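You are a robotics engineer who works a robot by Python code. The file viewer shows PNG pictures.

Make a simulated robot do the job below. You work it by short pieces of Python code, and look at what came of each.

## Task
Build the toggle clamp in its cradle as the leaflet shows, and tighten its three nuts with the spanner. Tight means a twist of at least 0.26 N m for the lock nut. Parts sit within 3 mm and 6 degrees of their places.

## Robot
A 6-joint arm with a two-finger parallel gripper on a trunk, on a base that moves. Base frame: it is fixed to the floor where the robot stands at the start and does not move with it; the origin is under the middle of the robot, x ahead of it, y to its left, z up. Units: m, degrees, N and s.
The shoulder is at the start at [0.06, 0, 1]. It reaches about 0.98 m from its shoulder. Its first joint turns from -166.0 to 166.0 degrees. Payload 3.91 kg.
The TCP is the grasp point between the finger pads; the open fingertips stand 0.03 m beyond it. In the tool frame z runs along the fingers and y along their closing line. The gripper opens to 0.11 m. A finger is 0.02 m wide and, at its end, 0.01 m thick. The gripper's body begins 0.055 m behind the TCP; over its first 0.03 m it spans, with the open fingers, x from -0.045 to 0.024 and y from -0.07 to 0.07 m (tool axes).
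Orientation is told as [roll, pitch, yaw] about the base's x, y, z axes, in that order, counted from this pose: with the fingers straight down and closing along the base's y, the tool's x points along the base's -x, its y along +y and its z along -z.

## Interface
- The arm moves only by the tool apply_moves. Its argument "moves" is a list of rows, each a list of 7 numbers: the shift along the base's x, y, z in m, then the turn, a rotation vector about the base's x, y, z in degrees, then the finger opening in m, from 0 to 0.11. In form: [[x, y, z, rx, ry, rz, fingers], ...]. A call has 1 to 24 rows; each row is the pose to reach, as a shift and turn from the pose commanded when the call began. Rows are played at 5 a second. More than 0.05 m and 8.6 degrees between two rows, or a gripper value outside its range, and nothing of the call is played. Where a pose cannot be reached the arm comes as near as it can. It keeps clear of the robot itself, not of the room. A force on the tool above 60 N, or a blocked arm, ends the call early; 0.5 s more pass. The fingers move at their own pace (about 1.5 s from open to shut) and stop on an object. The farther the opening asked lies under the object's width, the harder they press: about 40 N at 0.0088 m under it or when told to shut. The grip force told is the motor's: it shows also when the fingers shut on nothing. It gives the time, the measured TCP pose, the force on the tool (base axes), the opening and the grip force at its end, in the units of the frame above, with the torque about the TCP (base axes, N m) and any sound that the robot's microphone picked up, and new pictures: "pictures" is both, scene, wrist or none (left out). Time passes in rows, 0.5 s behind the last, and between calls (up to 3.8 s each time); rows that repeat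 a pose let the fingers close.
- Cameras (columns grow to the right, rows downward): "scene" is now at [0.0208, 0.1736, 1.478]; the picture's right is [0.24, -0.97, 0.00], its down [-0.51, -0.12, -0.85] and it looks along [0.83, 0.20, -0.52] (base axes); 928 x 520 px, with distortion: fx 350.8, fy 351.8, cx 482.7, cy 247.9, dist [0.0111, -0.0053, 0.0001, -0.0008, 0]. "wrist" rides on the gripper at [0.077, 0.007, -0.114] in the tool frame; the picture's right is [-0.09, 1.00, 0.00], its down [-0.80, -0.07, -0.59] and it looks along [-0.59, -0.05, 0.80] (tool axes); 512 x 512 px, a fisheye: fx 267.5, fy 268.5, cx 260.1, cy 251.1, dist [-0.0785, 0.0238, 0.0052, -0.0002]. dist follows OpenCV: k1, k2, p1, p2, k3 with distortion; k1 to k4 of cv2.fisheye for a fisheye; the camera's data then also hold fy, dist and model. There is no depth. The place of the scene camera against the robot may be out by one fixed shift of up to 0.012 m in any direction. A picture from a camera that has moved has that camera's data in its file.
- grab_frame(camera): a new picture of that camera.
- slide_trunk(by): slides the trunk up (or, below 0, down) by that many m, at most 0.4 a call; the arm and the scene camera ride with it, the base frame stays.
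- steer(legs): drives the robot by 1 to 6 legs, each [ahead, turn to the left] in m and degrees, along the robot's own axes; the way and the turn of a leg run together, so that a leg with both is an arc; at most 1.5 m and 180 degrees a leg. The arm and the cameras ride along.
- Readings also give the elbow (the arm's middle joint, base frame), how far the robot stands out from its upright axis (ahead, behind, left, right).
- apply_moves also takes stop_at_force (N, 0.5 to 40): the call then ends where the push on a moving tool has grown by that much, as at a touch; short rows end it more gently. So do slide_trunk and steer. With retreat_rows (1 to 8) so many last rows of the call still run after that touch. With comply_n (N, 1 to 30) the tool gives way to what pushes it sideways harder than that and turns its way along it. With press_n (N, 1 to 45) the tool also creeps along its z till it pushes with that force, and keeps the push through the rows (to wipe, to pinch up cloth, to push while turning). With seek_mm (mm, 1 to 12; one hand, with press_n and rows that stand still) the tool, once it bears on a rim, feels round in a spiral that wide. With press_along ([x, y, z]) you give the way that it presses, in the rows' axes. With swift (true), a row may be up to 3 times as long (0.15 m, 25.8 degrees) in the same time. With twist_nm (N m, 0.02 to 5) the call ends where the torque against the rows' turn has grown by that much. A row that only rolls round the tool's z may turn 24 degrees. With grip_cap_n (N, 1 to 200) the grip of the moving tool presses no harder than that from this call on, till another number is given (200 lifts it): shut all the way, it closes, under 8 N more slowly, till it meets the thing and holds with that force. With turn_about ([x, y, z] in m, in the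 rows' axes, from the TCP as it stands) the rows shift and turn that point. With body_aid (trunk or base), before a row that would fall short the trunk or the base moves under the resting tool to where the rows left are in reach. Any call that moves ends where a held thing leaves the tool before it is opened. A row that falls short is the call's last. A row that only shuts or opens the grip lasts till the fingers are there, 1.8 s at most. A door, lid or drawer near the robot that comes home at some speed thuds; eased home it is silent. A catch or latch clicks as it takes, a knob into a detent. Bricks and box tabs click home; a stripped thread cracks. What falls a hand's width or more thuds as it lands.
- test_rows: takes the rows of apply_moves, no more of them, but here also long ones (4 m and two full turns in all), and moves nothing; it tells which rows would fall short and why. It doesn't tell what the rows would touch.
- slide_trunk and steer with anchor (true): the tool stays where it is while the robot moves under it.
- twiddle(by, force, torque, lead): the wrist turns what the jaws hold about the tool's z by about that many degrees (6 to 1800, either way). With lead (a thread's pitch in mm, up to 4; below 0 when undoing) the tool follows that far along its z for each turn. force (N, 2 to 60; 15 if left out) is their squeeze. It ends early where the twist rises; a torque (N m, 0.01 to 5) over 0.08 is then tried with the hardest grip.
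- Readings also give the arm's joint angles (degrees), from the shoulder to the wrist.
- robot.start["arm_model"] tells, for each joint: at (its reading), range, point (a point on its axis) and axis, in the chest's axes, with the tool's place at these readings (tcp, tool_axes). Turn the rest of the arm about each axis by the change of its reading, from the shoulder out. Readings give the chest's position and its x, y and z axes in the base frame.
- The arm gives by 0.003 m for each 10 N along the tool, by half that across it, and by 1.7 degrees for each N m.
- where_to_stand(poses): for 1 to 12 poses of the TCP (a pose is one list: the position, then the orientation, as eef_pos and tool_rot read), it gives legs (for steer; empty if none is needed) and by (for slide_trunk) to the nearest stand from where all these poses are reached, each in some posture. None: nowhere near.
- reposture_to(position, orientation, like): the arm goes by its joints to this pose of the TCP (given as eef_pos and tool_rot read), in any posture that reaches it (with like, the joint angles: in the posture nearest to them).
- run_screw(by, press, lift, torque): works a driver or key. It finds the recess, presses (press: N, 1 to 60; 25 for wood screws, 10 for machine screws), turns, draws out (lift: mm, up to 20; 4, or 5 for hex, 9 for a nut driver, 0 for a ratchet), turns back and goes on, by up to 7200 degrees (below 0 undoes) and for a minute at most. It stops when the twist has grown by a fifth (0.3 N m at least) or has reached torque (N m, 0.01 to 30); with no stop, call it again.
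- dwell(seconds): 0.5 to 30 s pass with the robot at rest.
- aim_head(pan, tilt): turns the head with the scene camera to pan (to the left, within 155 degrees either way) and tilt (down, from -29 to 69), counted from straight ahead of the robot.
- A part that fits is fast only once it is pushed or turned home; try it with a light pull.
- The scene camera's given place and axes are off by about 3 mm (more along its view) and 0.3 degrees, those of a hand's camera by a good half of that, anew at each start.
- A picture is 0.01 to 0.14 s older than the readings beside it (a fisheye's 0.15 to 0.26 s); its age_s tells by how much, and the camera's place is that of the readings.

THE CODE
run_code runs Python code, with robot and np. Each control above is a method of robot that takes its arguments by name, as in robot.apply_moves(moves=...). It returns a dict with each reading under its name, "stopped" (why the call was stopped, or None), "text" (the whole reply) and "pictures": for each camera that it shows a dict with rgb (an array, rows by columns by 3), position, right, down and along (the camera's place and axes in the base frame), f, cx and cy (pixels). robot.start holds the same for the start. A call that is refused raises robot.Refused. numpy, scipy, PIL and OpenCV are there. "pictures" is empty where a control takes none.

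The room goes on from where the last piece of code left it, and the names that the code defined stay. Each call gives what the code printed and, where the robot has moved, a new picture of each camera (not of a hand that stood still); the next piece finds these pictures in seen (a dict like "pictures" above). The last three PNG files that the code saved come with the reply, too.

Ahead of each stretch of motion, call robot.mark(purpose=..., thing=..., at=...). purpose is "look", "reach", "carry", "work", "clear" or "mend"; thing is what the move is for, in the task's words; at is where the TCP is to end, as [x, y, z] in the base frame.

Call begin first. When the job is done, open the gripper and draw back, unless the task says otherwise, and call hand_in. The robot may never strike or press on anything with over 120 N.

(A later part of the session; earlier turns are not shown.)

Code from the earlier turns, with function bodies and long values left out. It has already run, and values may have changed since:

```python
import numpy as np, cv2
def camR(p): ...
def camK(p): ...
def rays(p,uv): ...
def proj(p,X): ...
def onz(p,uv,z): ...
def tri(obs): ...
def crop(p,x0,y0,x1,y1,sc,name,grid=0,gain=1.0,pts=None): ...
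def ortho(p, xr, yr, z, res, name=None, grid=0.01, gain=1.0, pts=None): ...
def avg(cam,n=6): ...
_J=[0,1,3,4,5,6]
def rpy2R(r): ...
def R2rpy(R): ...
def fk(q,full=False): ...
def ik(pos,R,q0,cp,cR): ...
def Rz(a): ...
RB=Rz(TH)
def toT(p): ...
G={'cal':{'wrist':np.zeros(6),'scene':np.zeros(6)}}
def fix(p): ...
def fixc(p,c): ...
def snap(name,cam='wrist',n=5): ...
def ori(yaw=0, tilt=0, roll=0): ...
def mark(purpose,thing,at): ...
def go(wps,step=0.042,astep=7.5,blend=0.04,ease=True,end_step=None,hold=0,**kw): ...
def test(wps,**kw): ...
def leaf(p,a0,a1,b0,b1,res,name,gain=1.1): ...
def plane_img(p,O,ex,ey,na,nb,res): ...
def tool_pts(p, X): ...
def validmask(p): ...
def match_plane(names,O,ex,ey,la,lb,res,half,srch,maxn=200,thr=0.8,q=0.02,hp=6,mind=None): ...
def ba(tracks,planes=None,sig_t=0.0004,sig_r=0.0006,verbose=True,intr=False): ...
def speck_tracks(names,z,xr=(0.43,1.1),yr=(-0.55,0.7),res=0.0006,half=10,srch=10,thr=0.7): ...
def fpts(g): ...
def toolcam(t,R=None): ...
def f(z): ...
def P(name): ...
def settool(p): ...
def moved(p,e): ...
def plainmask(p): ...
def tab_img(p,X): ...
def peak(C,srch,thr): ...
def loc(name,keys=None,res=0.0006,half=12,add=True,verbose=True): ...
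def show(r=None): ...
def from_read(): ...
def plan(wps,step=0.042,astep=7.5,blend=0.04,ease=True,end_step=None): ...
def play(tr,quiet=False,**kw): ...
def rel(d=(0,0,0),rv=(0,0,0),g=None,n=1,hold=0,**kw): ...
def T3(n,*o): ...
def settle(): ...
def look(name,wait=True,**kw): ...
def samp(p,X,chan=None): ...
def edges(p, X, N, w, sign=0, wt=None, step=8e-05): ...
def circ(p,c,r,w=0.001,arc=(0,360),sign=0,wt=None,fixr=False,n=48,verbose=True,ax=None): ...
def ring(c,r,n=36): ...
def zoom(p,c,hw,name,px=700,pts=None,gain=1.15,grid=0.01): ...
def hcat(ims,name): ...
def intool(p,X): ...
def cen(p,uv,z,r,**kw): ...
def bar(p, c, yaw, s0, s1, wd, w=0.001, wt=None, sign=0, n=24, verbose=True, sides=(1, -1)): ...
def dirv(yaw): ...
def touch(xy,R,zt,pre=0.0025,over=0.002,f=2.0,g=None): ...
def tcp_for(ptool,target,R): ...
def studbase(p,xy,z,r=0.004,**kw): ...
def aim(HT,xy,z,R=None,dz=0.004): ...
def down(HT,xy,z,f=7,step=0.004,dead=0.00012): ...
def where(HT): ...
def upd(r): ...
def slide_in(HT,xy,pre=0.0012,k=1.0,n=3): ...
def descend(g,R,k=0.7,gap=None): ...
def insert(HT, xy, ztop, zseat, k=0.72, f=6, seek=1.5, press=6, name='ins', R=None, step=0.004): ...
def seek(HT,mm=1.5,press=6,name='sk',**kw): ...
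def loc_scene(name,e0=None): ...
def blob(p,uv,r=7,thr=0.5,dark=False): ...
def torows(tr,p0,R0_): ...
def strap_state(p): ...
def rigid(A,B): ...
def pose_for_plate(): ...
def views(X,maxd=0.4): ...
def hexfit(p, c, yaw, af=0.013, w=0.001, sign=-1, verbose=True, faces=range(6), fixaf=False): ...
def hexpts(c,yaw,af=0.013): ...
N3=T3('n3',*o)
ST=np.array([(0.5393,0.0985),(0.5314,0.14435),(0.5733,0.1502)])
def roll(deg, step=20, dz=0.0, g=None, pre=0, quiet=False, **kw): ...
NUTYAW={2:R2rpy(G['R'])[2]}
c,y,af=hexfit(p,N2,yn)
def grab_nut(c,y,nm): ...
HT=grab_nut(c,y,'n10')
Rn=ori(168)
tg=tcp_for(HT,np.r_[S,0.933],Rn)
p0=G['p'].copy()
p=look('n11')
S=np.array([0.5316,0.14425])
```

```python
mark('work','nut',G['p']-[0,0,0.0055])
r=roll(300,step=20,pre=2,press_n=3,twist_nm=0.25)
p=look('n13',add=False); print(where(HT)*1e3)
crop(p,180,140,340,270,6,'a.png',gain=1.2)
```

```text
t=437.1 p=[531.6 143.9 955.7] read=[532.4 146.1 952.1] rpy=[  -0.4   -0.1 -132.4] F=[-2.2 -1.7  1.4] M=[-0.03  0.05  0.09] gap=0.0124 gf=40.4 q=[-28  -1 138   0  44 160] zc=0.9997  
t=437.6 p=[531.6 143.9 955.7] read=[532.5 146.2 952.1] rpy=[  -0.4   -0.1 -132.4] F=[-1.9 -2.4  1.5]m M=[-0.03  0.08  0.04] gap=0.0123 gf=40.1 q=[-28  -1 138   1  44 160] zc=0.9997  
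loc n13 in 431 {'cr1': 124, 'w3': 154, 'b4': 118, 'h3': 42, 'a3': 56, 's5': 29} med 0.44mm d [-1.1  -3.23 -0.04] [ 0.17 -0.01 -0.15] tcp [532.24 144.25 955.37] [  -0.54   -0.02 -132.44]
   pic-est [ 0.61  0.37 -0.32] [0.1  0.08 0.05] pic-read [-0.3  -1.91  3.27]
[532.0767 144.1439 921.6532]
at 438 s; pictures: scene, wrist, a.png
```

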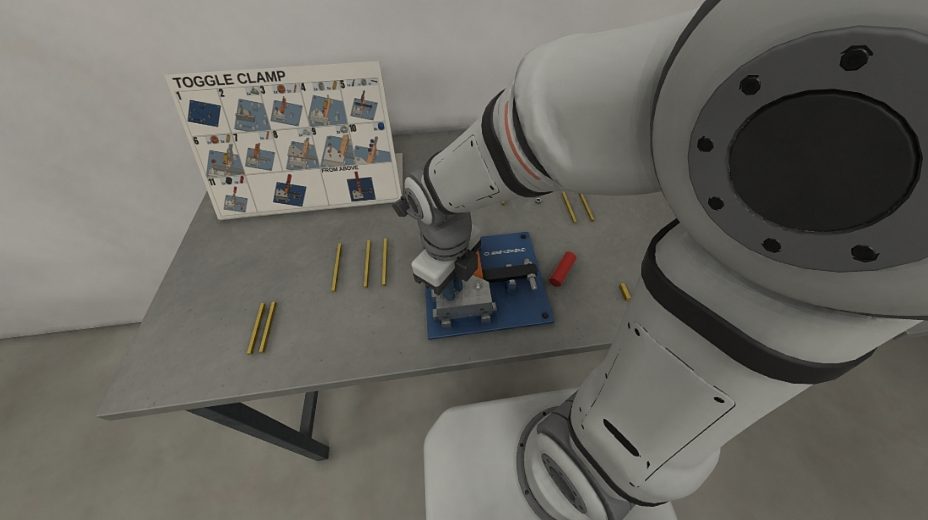

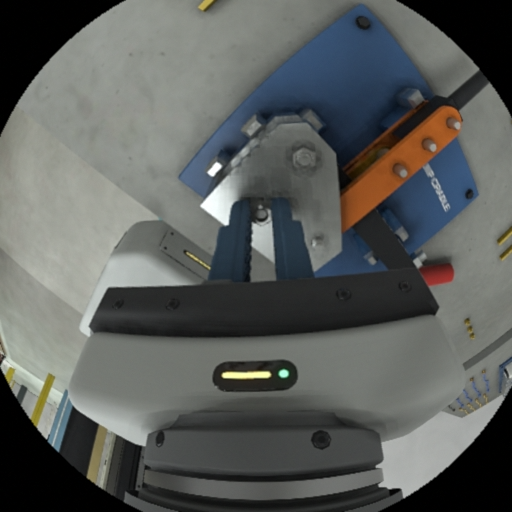

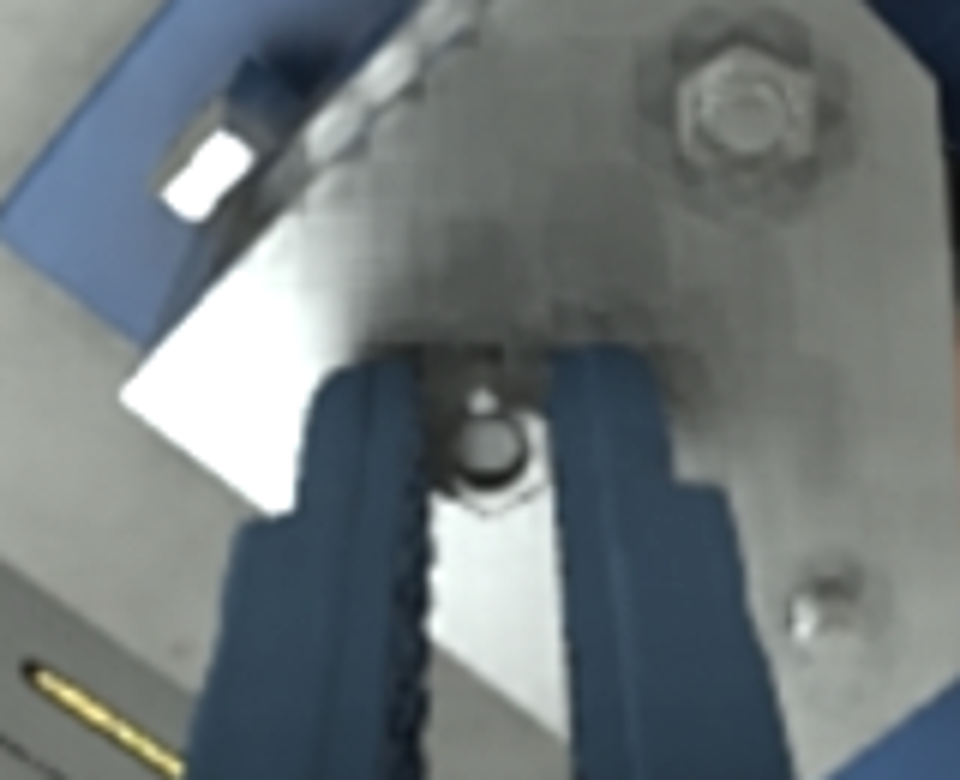

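```python
def rewind(deg):
    ax=G['mR'][:,2]; n=int(np.ceil(deg/23.5)); f=lambda a,g:[float(x) for x in np.r_[0,0,0,RB@ax*-a,g]]
    rows=[f(0,0.021)]+[f(deg*i/n,0.021) for i in range(1,n+1)]+[f(deg,0.021),f(deg,0.0)]
    upd(robot.apply_moves(moves=rows)); G['g']=0.; from_read(); show()
def stroke(deg=300,step=23.5,tw=0.25,back=300):
    rewind(back); return roll(deg,step=step,dz=0.00125*deg/360,twist_nm=tw)
for i in range(3):
    r=stroke()
    if r['stopped']: break
p=look('n14',add=False); print(where(HT)*1e3)
crop(p,180,140,340,270,6,'a.png',gain=1.2)
```

```text
t=441.8 p=[532.5 144.5 954.9] read=[532.8 146.4 951.6] rpy=[ -0.2  -0.1 167.8] F=[-0.   0.2  0.3]m M=[ 0.01 -0.   -0.02] gap=0.0123 gf=39.8 q=[ -28   -1  138    0   43 -140] zc=0.9997  
t=444.8 p=[531.9 144.2 954.6] read=[532.2 146.2 951.3] rpy=[  -0.2    0.  -131.9] F=[-2.7  0.2  0.8] M=[0.   0.04 0.06] gap=0.0124 gf=39.8 q=[-28  -1 138   0  43 160] zc=0.9997  
t=449.3 p=[532.3 144.1 954.9] read=[532.6 146.  951.6] rpy=[ -0.   -0.2 168.2] F=[ 0.2 -0.1  0.1]m M=[-0.01 -0.04  0.04] gap=0.0124 gf=40.1 q=[ -28   -1  138    0   43 -140] zc=0.9997  
t=452.3 p=[532.5 144.3 952.9] read=[532.8 146.2 949.6] rpy=[  -0.5    0.1 -131.9] F=[-0.2 -1.8  0.7] M=[0.06 0.   0.08] gap=0.0124 gf=39.5 q=[-28  -1 138   1  43 159] zc=0.9997  
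t=456.6 p=[531.2 146.4 952.9] read=[531.5 148.3 949.6] rpy=[  0.2  -0.1 167.7] F=[ 0.1 -0.3  0. ]m M=[-0.07  0.03  0.08] gap=0.0124 gf=39.7 q=[ -28   -1  138    0   43 -140] zc=0.9997  
t=459.8 p=[532.2 143.2 951.6] read=[532.5 145.1 948.3] rpy=[  -0.3   -0.5 -132.1] F=[-1.   0.6  0.2] M=[0.07 0.12 0.08] gap=0.0124 gf=39.9 q=[-28   0 138   0  43 160] zc=0.9998  
t=460.3 p=[532.2 143.2 951.6] read=[532.6 145.1 948.3] rpy=[  -0.5   -0.7 -132.3] F=[-3.2  0.2  0.7]m M=[0.06 0.05 0.1 ] gap=0.0123 gf=40.3 q=[-28   0 138   0  43 160] zc=0.9997  
loc n14 in 433 {'cr1': 129, 'w3': 160, 'b4': 111, 'h3': 45, 's5': 22, 'a3': 43} med 0.40mm d [ 0.05 -3.17 -0.79] [ 0.1  -0.11 -0.08] tcp [532.49 144.85 951.77] [  -0.4    -0.67 -132.29]
   pic-est [0.26 1.64 0.2 ] [-0.21  0.14 -0.15] pic-read [-0.13 -0.23  3.47]
[532.1326 144.4065 918.0532]
at 460 s; pictures: scene, wrist, a.png
```

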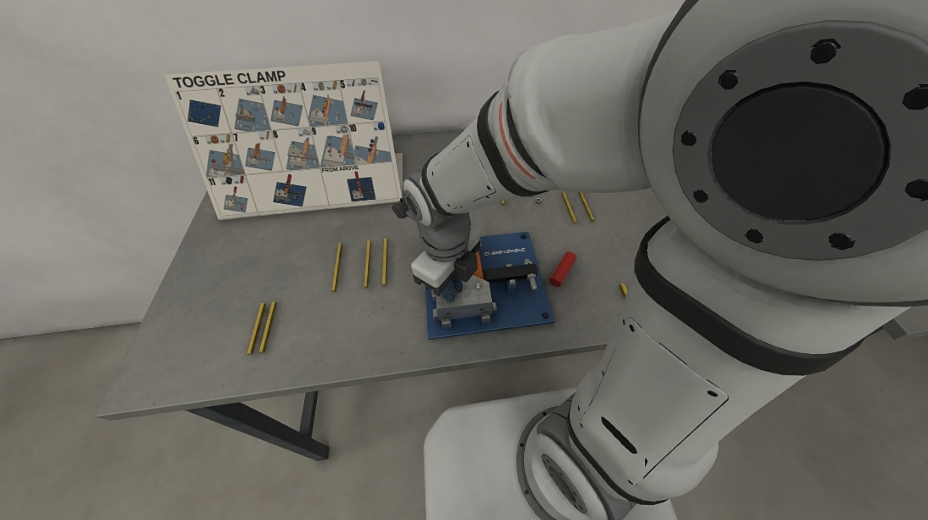

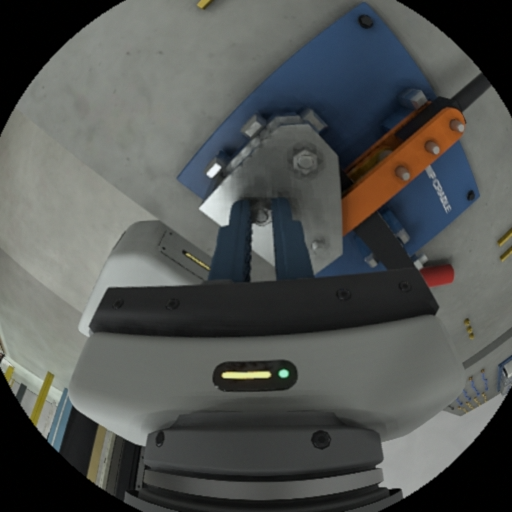

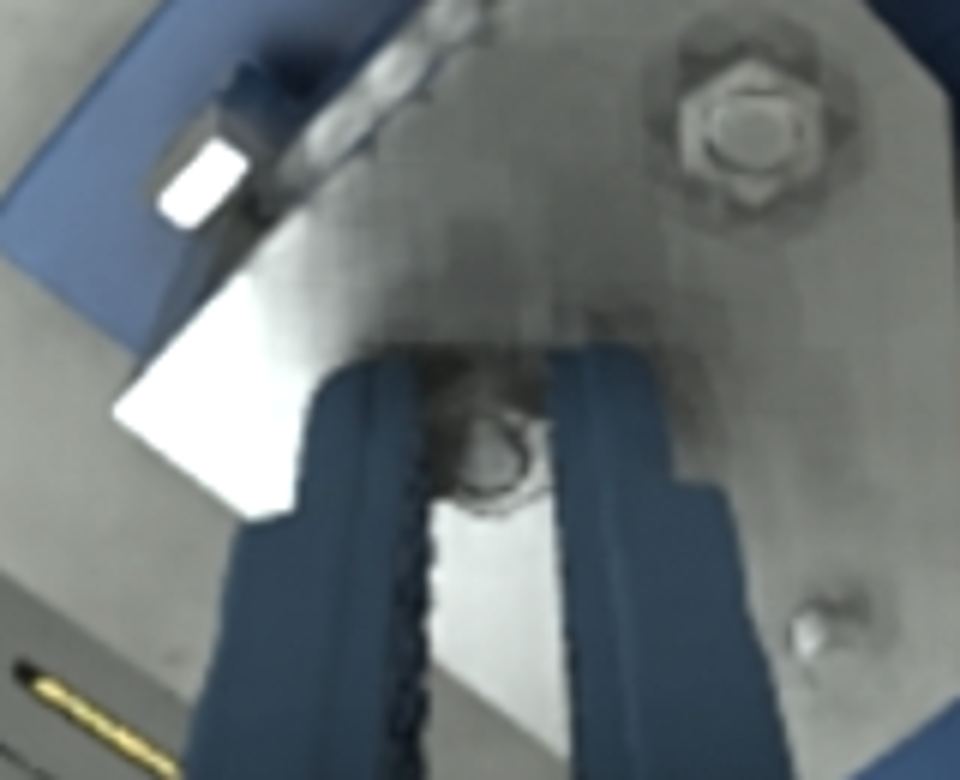

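```python
r=stroke(300,step=15,tw=0.2)
tot=1200+300
if not r['stopped']:
    rewind(180); q0=G['q'][_J][-1]
    r=roll(144,step=6,twist_nm=0.17); print('turned',G['q'][_J][-1]-q0)
p=look('n15',add=False); print(where(HT)*1e3)
crop(p,180,140,340,270,6,'a.png',gain=1.2)
```

```text
t=464.7 p=[532.7 145.1 951.6] read=[532.8 145.3 948.1] rpy=[  0.6  -0.5 168. ] F=[-0.1 -0.1  0.1]m M=[-0.03 -0.05  0.03] gap=0.0124 gf=40.3 q=[ -28    0  138    0   44 -140] zc=0.9997  
t=468.9 p=[532.9 145.9 950.3] read=[533.  146.1 946.8] rpy=[ -0.5  -0.8 -93.4] F=[-1.1  0.2 -0.9] M=[-0.01 -0.04 -0.2 ] gap=0.0124 gf=39.9 q=[-29   0 138  -1  43 123] zc=0.9998 STOP:stopped in row 19: the torque grew by the amount asked; the commanded pose is now the measured one ['stopped in row 19: the torque grew by the amount asked; the commanded pose is now the measured one']
t=469.5 p=[532.9 145.9 950.3] read=[533.  146.1 946.8] rpy=[ -0.5  -0.8 -93.1] F=[-0.9 -0.1  0.8]m M=[-0.03 -0.03 -0.16] gap=0.0124 gf=40.1 q=[-29   0 138  -1  43 122] zc=0.9998  
loc n15 in 419 {'w3': 133, 'h3': 42, 'b4': 191, 'cr1': 44, 's5': 62, 'n1': 22} med 0.40mm d [ 0.78 -1.93 -0.41] [ 0.12  0.13 -0.3 ] tcp [531.75 146.05 950.73] [ -0.58  -0.86 -93.3 ]
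   pic-est [-1.16  0.17  0.47] [-0.01  0.18  0.1 ] pic-read [-1.29 -0.06  3.93]
[531.6416 145.3673 917.025 ]
at 469 s; pictures: scene, wrist, a.png
```

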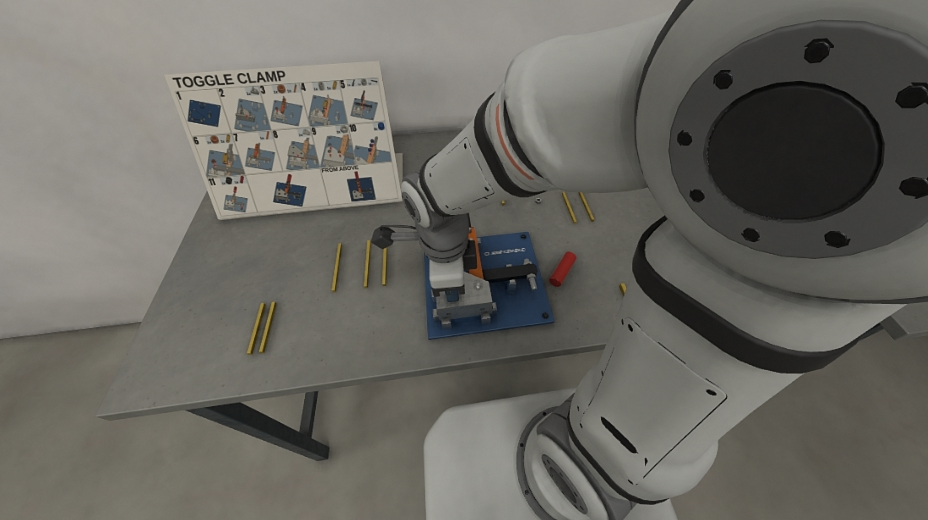

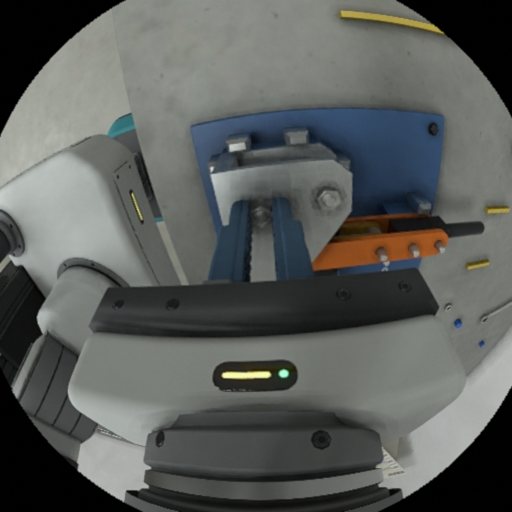

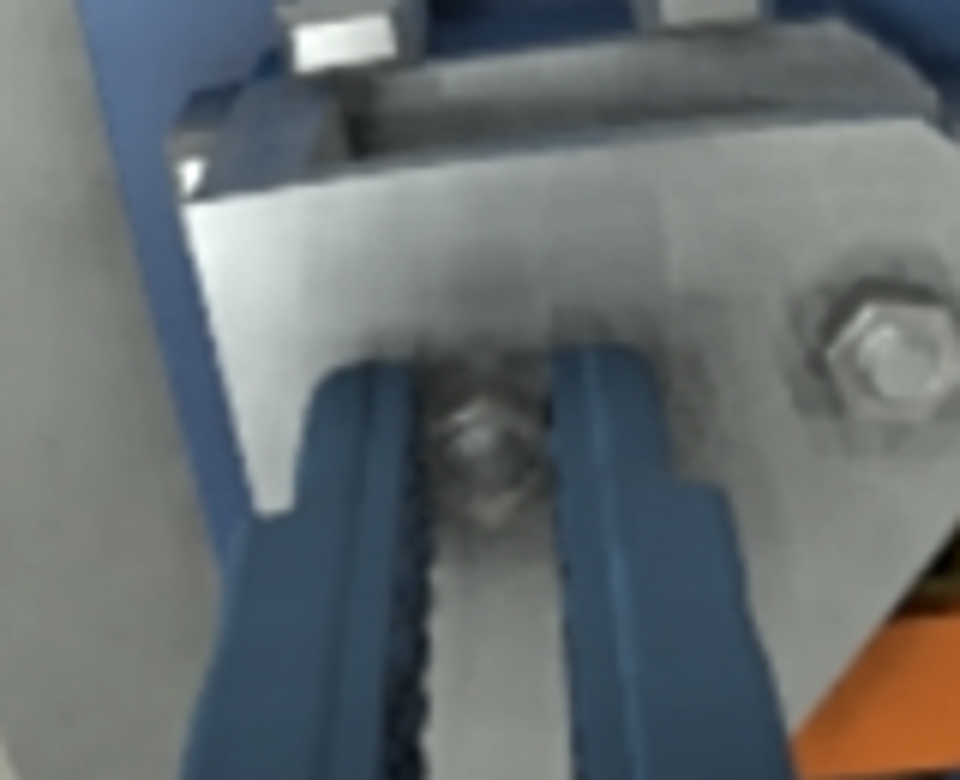

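```python
roll(-12,step=6)
NUTYAW[1]=R2rpy(G['R'])[2]
mark('clear','nut',G['p']+[0,0,0.025])
rel(g=0.024,quiet=True)
mark('reach','nut',(N3[0],N3[1],0.884))
p0=G['p'].copy(); yn=-85.5
wps=[(p0+[0,0,0.03],None,0.024),((0.66,0.03,0.995),ori(yn),0.028),((N3[0]-0.005,N3[1]+0.005,0.95),ori(yn)),((N3[0],N3[1],0.903),None)]
ortho(P('s5'),(0.7,0.92),(-0.26,0.04),0.855,0.0003,'b.png',grid=0.02,gain=1.3)
go(wps,blend=0.03,step=0.04)
p=look('n16')
c,y,af=hexfit(p,N3,yn)
zoom(p,N3,0.02,'a.png',pts=hexpts(c,y),grid=0.005)
```

```text
t=470.2 p=[531.6 146.  950.7] read=[532.9 146.  946.8] rpy=[ -0.9  -0.7 -81. ] F=[-1.4  0.   1.1] M=[-0.05 -0.05 -0.21] gap=0.0124 gf=39.9 q=[-29   0 138   0  44 110] zc=0.9997  
t=474.0 p=[796.2 -83.4 903. ] read=[798.3 -85.  901.2] rpy=[  0.    0.1 -84.9] F=[-0.1  0.7  0. ] M=[ 0.01  0.04 -0.04] gap=0.0281 gf=0.0 q=[  9  32 100   0  49  76] zc=0.9998  
t=474.5 p=[796.2 -83.4 903. ] read=[797.3 -82.7 901.8] rpy=[  0.1   0.1 -84.9] F=[-0.  -0.1 -0.1]m M=[ 0.02 -0.01  0.  ] gap=0.0281 gf=0.0 q=[  9  31 100   0  49  76] zc=0.9997  
loc n16 in 375 {'c1': 118, 'c2': 101, 'c3': 87, 'c0': 28, 'v1': 111, 's5': 35} med 0.40mm d [-1.44 -0.69 -1.52] [ 0.07  0.08 -0.01] tcp [795.25 -83.32 903.14] [  0.13   0.1  -84.82]
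   pic-est [-0.91  0.09  0.14] [ 0.11 -0.12  0.68] pic-read [-2.07 -0.65  1.34]
hex [796.5  -82.88 857.28] yaw -84.4 af 13.15 n 54 res 0.08
at 474 s; pictures: scene, wrist, b.png, a.png
```

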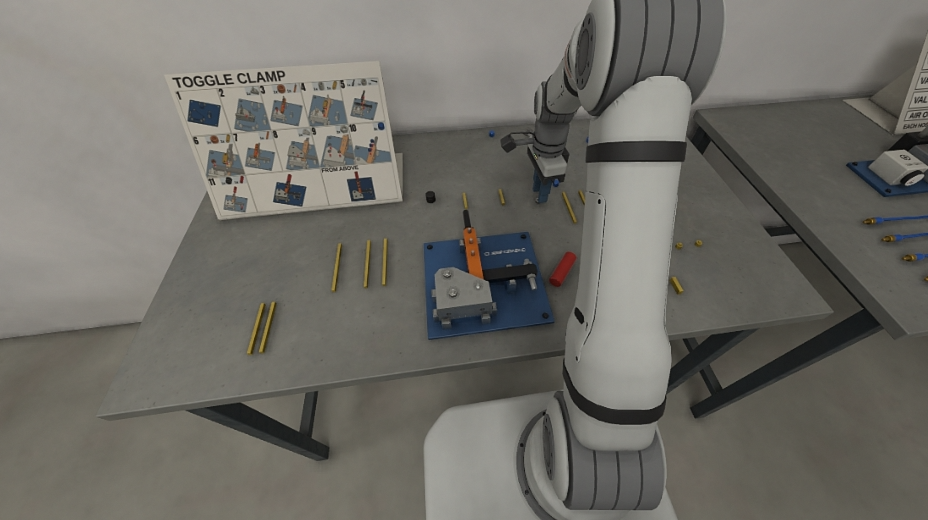

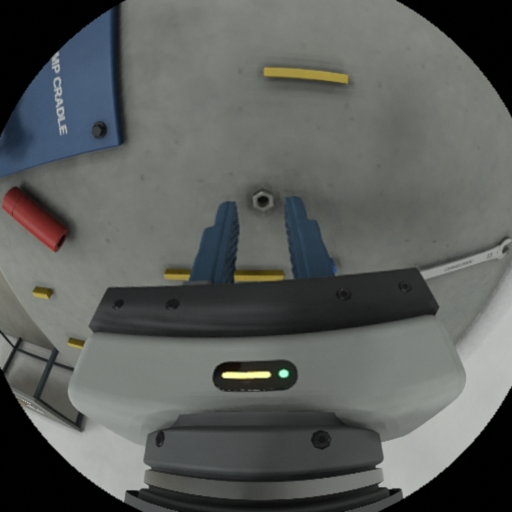

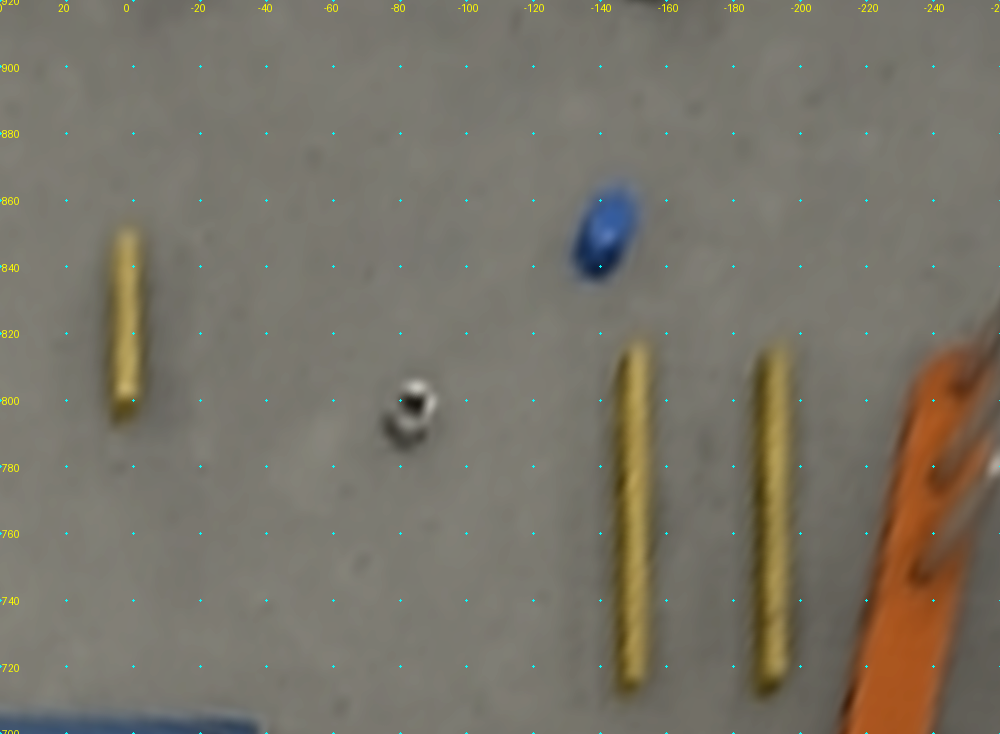

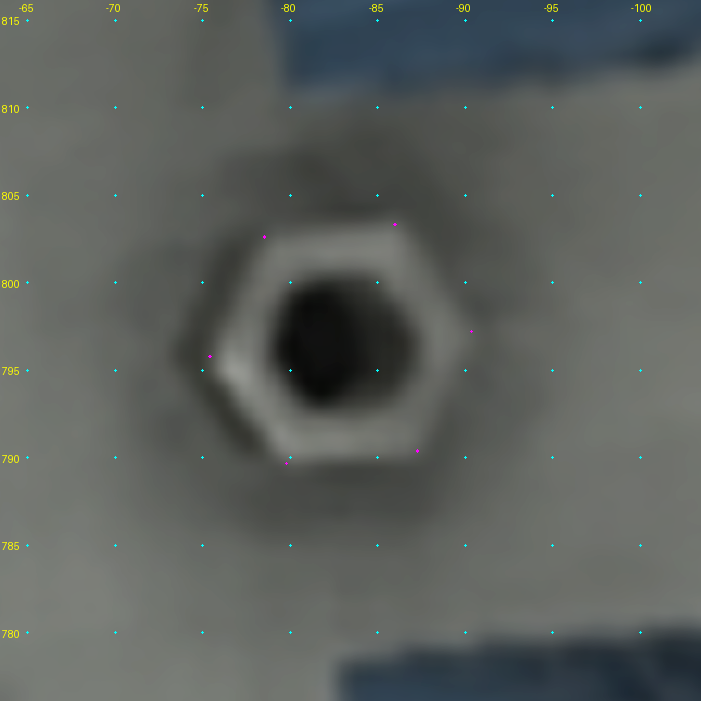

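```python
HT=grab_nut(c,y,'n17'); print(HT*1e3)
```

```text
t=475.7 p=[796.1 -83.  884.2] read=[799.3 -82.9 881.8] rpy=[  0.1   0.1 -84.9] F=[ 0.2  0.3 -0.3] M=[ 0.   -0.02 -0.01] gap=0.0220 gf=0.1 q=[  8  33 100   0  46  76] zc=0.9997  
t=476.2 p=[796.1 -83.  884.2] read=[799.5 -82.9 881.5] rpy=[  0.1   0.1 -84.9] F=[-0.  -0.2 -0.4]m M=[-0.01 -0.01  0.01] gap=0.0220 gf=0.0 q=[  8  33 100   0  46  76] zc=0.9997  
loc n17a in 449 {'n16': 384, 'c3': 90, 'c1': 97, 'c0': 7, 'c2': 7, 's5': 12} med 0.36mm d [-2.02 -0.65 -0.38] [ 0.03 -0.01 -0.08] tcp [796.34 -81.95 884.01] [  0.12   0.08 -84.82]
   pic-est [ 0.21  1.06 -0.19] [ 0.09 -0.11 -0.39] pic-read [-3.2   0.98  2.51]
hex [796.53 -82.94 857.4 ] yaw -85.2 af 13.09 n 54 res 0.08
[-1.0395  0.0462 26.6127]
t=477.3 p=[796.5 -83.  884. ] read=[799.2 -84.3 881.7] rpy=[  0.1   0.1 -84.5] F=[ 0.2 -0.1  0.1]m M=[-0.02  0.01  0.03] gap=0.0119 gf=40.2 q=[  9  33 100   0  46  76] zc=0.9997  
t=477.8 p=[796.5 -83.  884. ] read=[799.3 -84.2 881.5] rpy=[  0.1   0.1 -84.5] F=[0.3 0.1 0.2]m M=[-0.03  0.04  0.  ] gap=0.0118 gf=39.8 q=[  9  33 100   0  46  76] zc=0.9997  
loc n17b in 451 {'n16': 396, 'c3': 95, 'c1': 95, 's5': 11, 'c0': 5, 'c2': 4} med 0.36mm d [-2.34 -1.26  0.04] [ 0.14  0.07 -0.06] tcp [796.73 -83.   884.13] [  0.1    0.08 -84.31]
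   pic-est [ 0.25 -0.02  0.11] [-0.    0.02  0.51] pic-read [-2.61  1.24  2.63]
hex [796.66 -83.22 857.4 ] yaw -85.3 af 13.00 n 36 res 0.05
circ [796.8  -83.27 857.4 ] d 8.13 n 45 res 0.09
[-0.2429 -0.1349 26.7282] [-0.3067  0.0047 26.7283]
[-0.2748 -0.0651 33.1282]
at 478 s; pictures: scene, wrist
```

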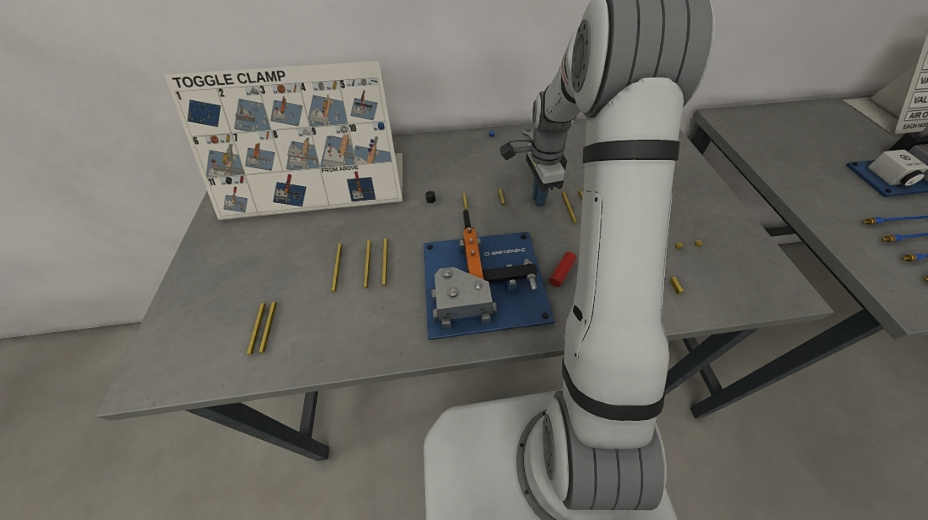

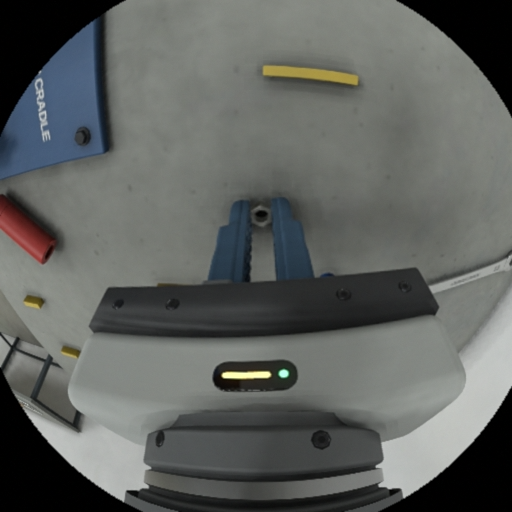

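```python
S=ST[0]; Rn=ori(45)
tg=tcp_for(HT,np.r_[S,0.933],Rn)
mark('carry','nut',tcp_for(HT,np.r_[S,0.923],Rn))
p0=G['p'].copy()
go([((p0[0]-0.005,p0[1]+0.003,0.935),ori(-72)),((0.67,0.005,0.995),ori(-15)),(tg+[0.004,-0.002,0.022],Rn),(tg,None)],blend=0.025,step=0.04,astep=8.2,end_step=0.005)
p=look('n18')
print(where(HT)*1e3)
for s in (ST[1],ST[2]): circ(p,np.r_[s,0.9256],0.0029,w=0.0008)
for u in (0.6172,0.6472): circ(p,(u,0.098,0.921),0.003,w=0.0008)
crop(p,130,60,390,260,4,'a.png',gain=1.15,pts=proj(p,np.vstack([ring(np.r_[s,0.9256],0.0029,12) for s in ST])))
```

```text
t=482.4 p=[539.1  98.4 966.1] read=[542.2  98.  962.1] rpy=[-0.2  0.  44.6] F=[ 0.4  0.5 -0.9] M=[0.03 0.   0.02] gap=0.0118 gf=40.0 q=[-20  -4 139   0  45 -25] zc=0.9997  
t=482.9 p=[539.1  98.4 966.1] read=[542.   97.9 962.5] rpy=[-0.2  0.  44.6] F=[ 0.2 -0.2 -0.3]m M=[-0.    0.02  0.03] gap=0.0118 gf=39.8 q=[-20  -4 139   0  45 -25] zc=0.9997  
loc n18 in 535 {'cr1': 114, 't3': 193, 'h3': 92, 'l3': 91, 's5': 79, 'w3': 56} med 0.47mm d [-0.63 -1.93 -2.2 ] [-0.01 -0.04 -0.12] tcp [539.58  94.99 965.55] [-0.06 -0.18 44.56]
   pic-est [ 0.52 -3.36 -0.58] [ 0.08 -0.16 -0.44] pic-read [-2.42 -2.92  3.05]
[539.9126  95.1838 932.424 ]
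circ [531.04 143.91 925.6 ] d 5.35 n 40 res 0.05
circ [573.12 150.51 925.6 ] d 5.05 n 42 res 0.12
circ [617.27  97.83 921.  ] d 5.54 n 48 res 0.04
circ [646.78  98.44 921.  ] d 5.68 n 35 res 0.12
at 483 s; pictures: scene, wrist, a.png
```

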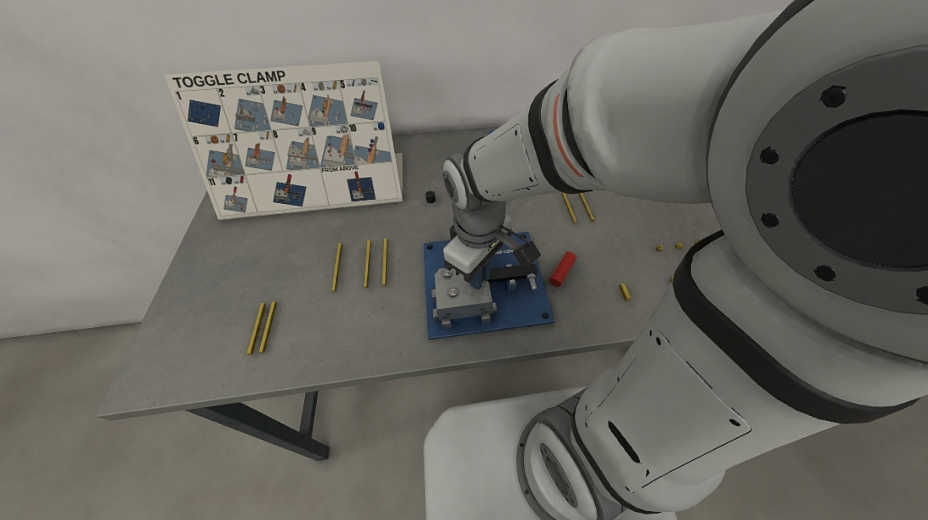

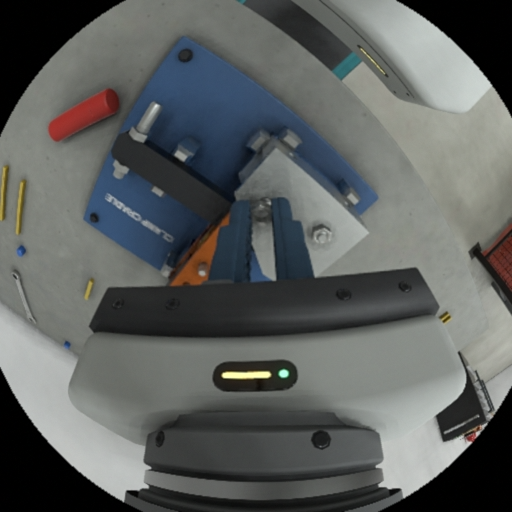

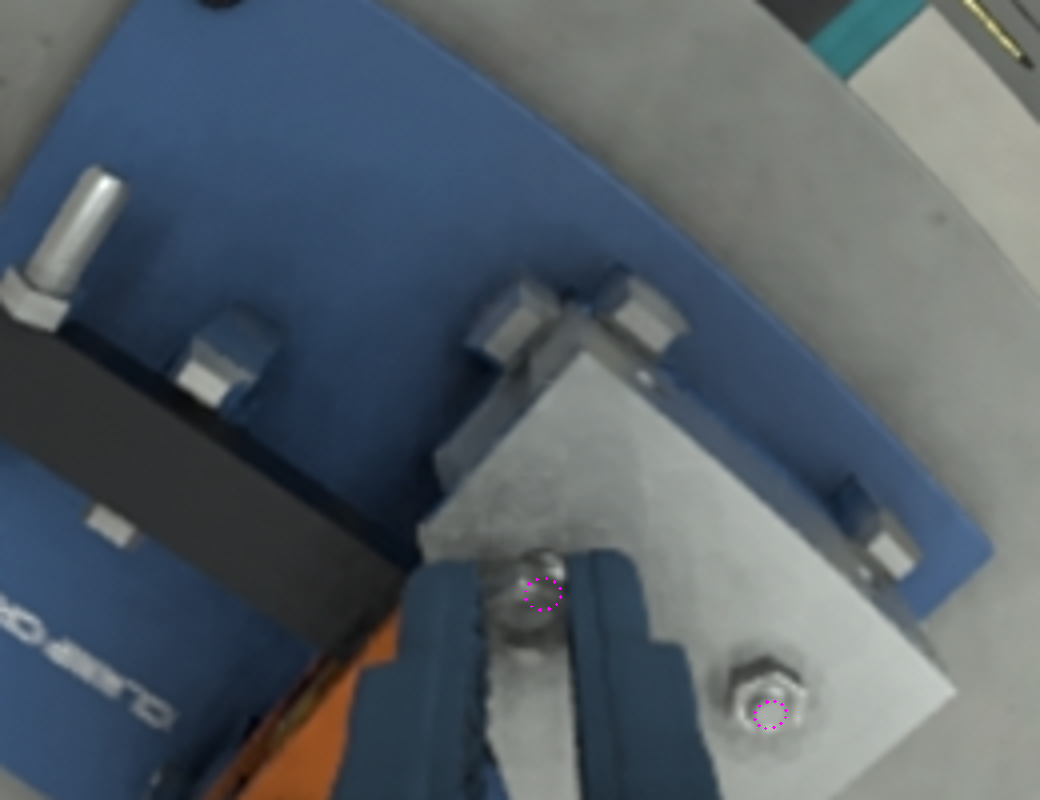

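```python
S=np.array([0.5393,0.0984])
h=insert(HT,S,0.9256,0.9215,k=0.82,f=4,name='n19',R=Rn,step=0.003)
```

```text
corr [-0.42  2.68]
t=484.5 p=[538.7  97.5 954.9] read=[541.1 100.4 951.8] rpy=[-0.1 -0.1 45.1] F=[ 0.4 -0.3  1. ] M=[0.   0.04 0.  ] gap=0.0118 gf=39.9 q=[-20  -3 140   0  43 -25] zc=0.9997 STOP:stopped in row 5: the force on the tool changed by as much as was asked; the commanded pose now lies on the row's line, as far along as the tool got ["stopped in row 5: the force on the tool changed by as much as was asked; the commanded pose now lies on the row's line, as far along as the tool got"]
t=485.1 p=[538.7  97.5 954.9] read=[541.  100.4 951.8] rpy=[-0.1 -0.1 45.1] F=[ 0.  -0.3  0.4]m M=[ 0.03  0.01 -0.01] gap=0.0118 gf=39.9 q=[-20  -3 140   0  43 -25] zc=0.9997  
loc n19 in 446 {'h3': 73, 'l3': 80, 'cr1': 80, 'w3': 58, 't3': 142, 's5': 88} med 0.45mm d [-1.21 -1.62 -0.25] [ 0.08  0.06 -0.21] tcp [538.91  98.06 955.35] [-0.04 -0.14 45.04]
   pic-est [0.24 0.6  0.5 ] [-0.15  0.04 -0.02] pic-read [-2.08 -2.35  3.55]
at [539.22  98.25 922.22]
at 485 s; pictures: scene, wrist
```

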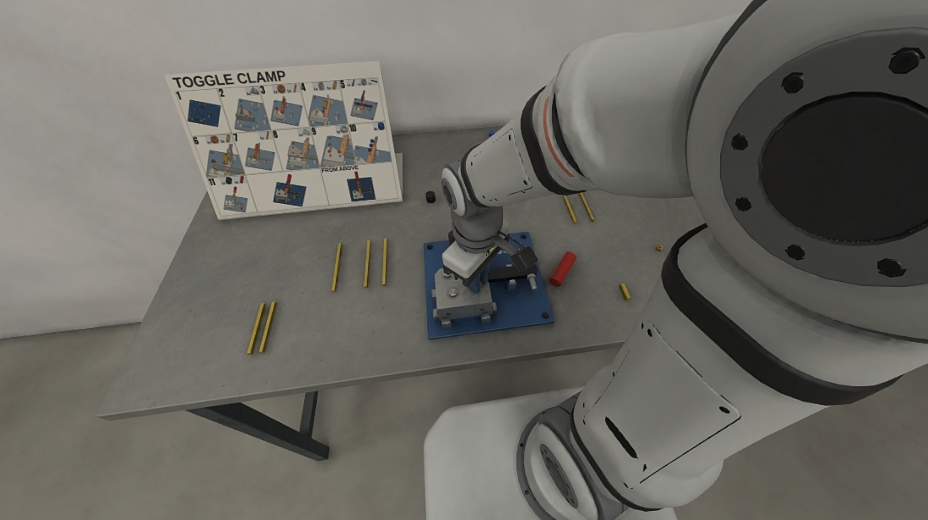

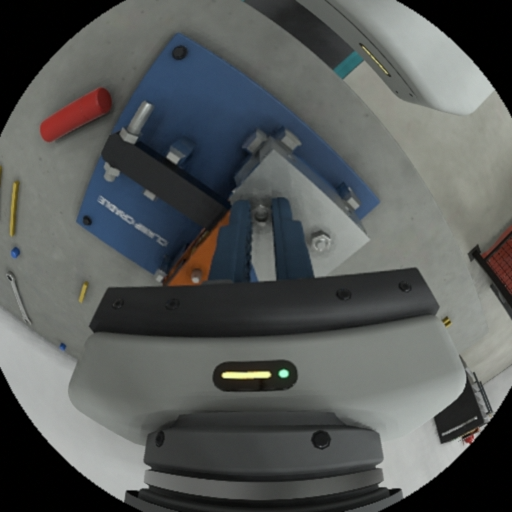

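```python
mark('work','nut',G['p']-[0,0,0.005])
r=roll(180,step=20,pre=2,press_n=3,twist_nm=0.25)
ok=not r['stopped'] and G['M'][2]>0.0
if ok:
    for i in range(3):
        r=stroke()
        if r['stopped']: break
p=look('n20',add=False); print(where(HT)*1e3)
crop(p,180,140,340,270,6,'a.png',gain=1.2)
```

```text
t=487.8 p=[537.3  97.5 955.3] read=[539.4  99.9 951.8] rpy=[   0.2    0.  -134.7] F=[-0.4 -2.8  3.3] M=[-0.08  0.    0.07] gap=0.0119 gf=40.2 q=[-20  -3 140   0  43 155] zc=0.9998  
t=492.5 p=[537.9  98.4 954.8] read=[539.9 100.7 951.3] rpy=[  0.2   0.2 165.2] F=[-0.2 -0.5  0.4]m M=[-0.05 -0.    0.06] gap=0.0119 gf=39.3 q=[ -20   -3  140    0   43 -145] zc=0.9997  
t=495.7 p=[537.2  98.4 953.7] read=[539.3 100.7 950.2] rpy=[   0.2   -0.2 -135.2] F=[-0.9 -3.4  1.2] M=[ 0.   -0.03  0.07] gap=0.0118 gf=39.7 q=[-20  -3 140   0  43 156] zc=0.9998  
t=499.9 p=[537.7  98.3 953.7] read=[539.8 100.7 950.2] rpy=[  0.2   0.3 165. ] F=[-0.1 -0.2  0.1]m M=[-0.01 -0.01  0.02] gap=0.0119 gf=39.9 q=[ -20   -3  140   -1   42 -144] zc=0.9997  
t=503.0 p=[538.9  98.9 952.5] read=[540.9 101.3 949. ] rpy=[   0.4   -0.2 -134.9] F=[ 1.1 -0.3  1.2] M=[0.05 0.08 0.09] gap=0.0119 gf=40.3 q=[-20  -2 140  -1  42 156] zc=0.9998  
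t=507.1 p=[537.2  97.  952.8] read=[539.3  99.4 949.3] rpy=[  0.3   0.5 165.1] F=[-0.1  0.2  0.1]m M=[ 0.08 -0.11  0.08] gap=0.0120 gf=39.2 q=[ -20   -3  140   -1   42 -144] zc=0.9997  
t=510.2 p=[537.2  98.3 951. ] read=[539.3 100.6 947.5] rpy=[   0.6   -0.3 -135.1] F=[-2.  -1.9  0.8] M=[-0.13  0.06  0.06] gap=0.0119 gf=40.2 q=[-21  -2 140  -1  42 156] zc=0.9998  
t=510.7 p=[537.2  98.3 951. ] read=[539.3 100.6 947.5] rpy=[   0.6   -0.3 -135.2] F=[-2.2 -2.4  1.4]m M=[-0.06  0.12  0.03] gap=0.0119 gf=40.0 q=[-21  -2 140  -1  42 156] zc=0.9998  
loc n20 in 400 {'cr1': 97, 'h3': 90, 'b4': 98, 'w3': 81, 's5': 39, 'a3': 50} med 0.42mm d [-0.88 -3.01 -0.13] [ 0.06  0.08 -0.22] tcp [539.06  99.49 950.34] [   0.64   -0.34 -135.32]
   pic-est [ 1.87  1.21 -0.71] [-0.12 -0.02 -0.17] pic-read [-0.22 -1.14  2.84]
[538.9387  98.9472 917.2193]
at 511 s; pictures: scene, wrist, a.png
```

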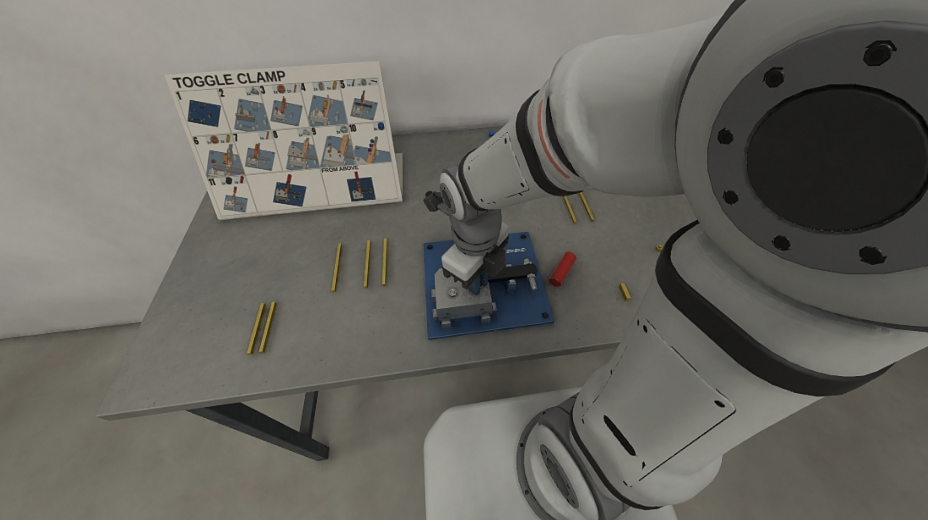

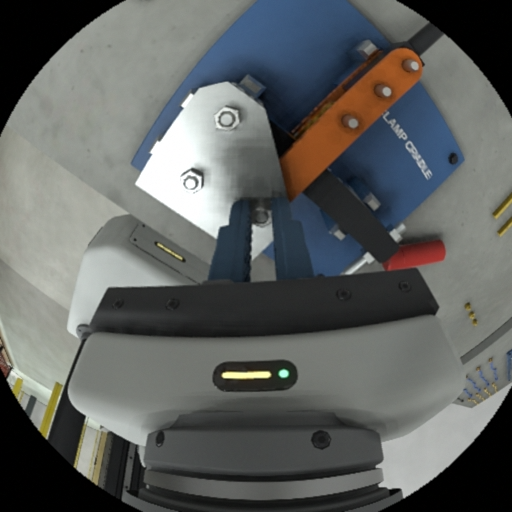

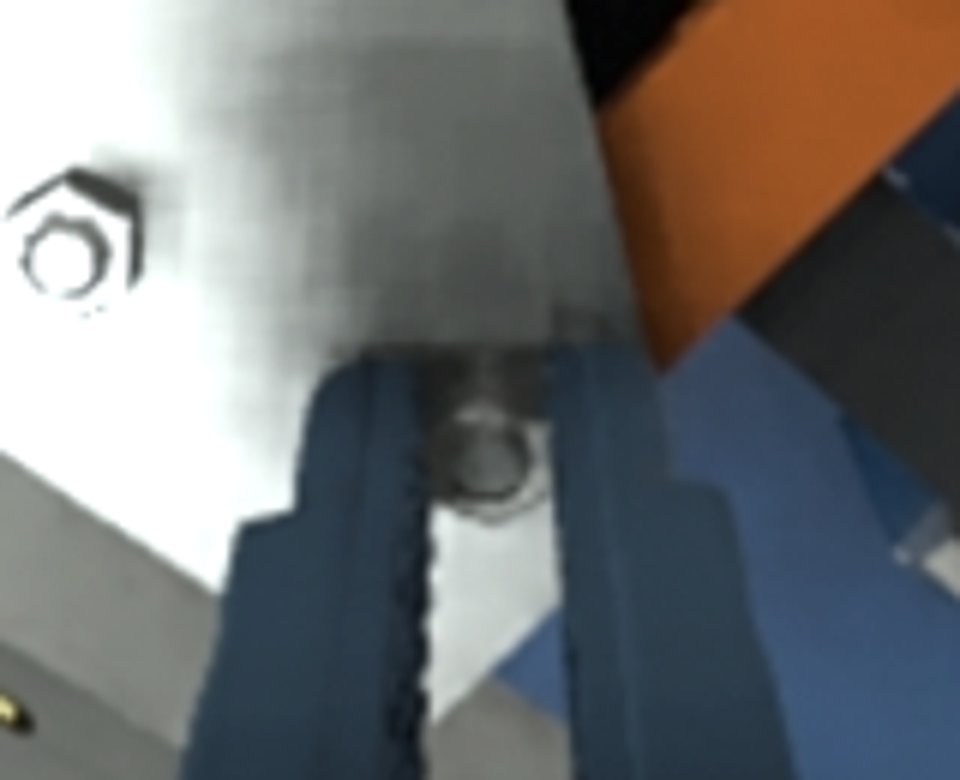

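```python
rewind(300); r=roll(300,step=17,dz=0.0003,twist_nm=0.2)
if not r['stopped']:
    rewind(120); q0=G['q'][_J][-1]
    r=roll(96,step=4,twist_nm=0.15); print('turned',G['q'][_J][-1]-q0)
p=look('n21',add=False); print(where(HT)*1e3)
crop(p,180,140,340,270,6,'a.png',gain=1.2)
```

```text
t=515.0 p=[539.7  98.8 951.2] read=[539.9  99.9 948.4] rpy=[  0.5   0.4 165.2] F=[ 0. -0. -0.]m M=[ 0.02 -0.02  0.04] gap=0.0119 gf=40.0 q=[ -20   -2  140   -1   42 -144] zc=0.9997  
t=519.0 p=[541.4  99.8 949.5] read=[541.6 101.  946.7] rpy=[   0.7    0.1 -134.7] F=[ 0.2 -0.8  0.1] M=[0.02 0.1  0.04] gap=0.0119 gf=39.8 q=[-20  -2 140  -1  42 156] zc=0.9998  
t=521.9 p=[541.4  99.8 949.6] read=[541.6 101.  946.8] rpy=[ -0.5  -0.8 -14.8] F=[-0.  -0.6  0. ]m M=[-0.04 -0.01  0.  ] gap=0.0119 gf=40.2 q=[-21  -2 140  -1  42  36] zc=0.9997  
t=526.6 p=[541.   99.5 949.5] read=[541.2 100.7 946.7] rpy=[  0.4  -0.6 -77.3] F=[-0.7  0.2  0.5] M=[-0.02  0.06 -0.08] gap=0.0118 gf=39.8 q=[-20  -2 140  -1  42  98] zc=0.9998 STOP:stopped in row 17: the torque grew by the amount asked; the commanded pose is now the measured one ['stopped in row 17: the torque grew by the amount asked; the commanded pose is now the measured one']
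turned 62.099999999999994
t=527.1 p=[541.   99.5 949.5] read=[541.2 100.7 946.7] rpy=[  0.4  -0.8 -77.2] F=[-0.6  0.3  0.1]m M=[ 0.    0.   -0.12] gap=0.0118 gf=40.4 q=[-20  -2 140  -1  42  98] zc=0.9998  
loc n21 in 316 {'w3': 99, 'h3': 28, 's5': 53, 'b4': 161, 'cr1': 14, 'l3': 24} med 0.38mm d [ 0.34 -1.93 -0.28] [ 0.02  0.15 -0.24] tcp [538.85  99.68 949.84] [  0.46  -0.65 -77.13]
   pic-est [-2.11  0.14  0.3 ] [ 0.01 -0.06  0.29] pic-read [-2.32 -1.    3.14]
[539.1863  99.0835 916.7217]
at 527 s; pictures: scene, wrist, a.png
```

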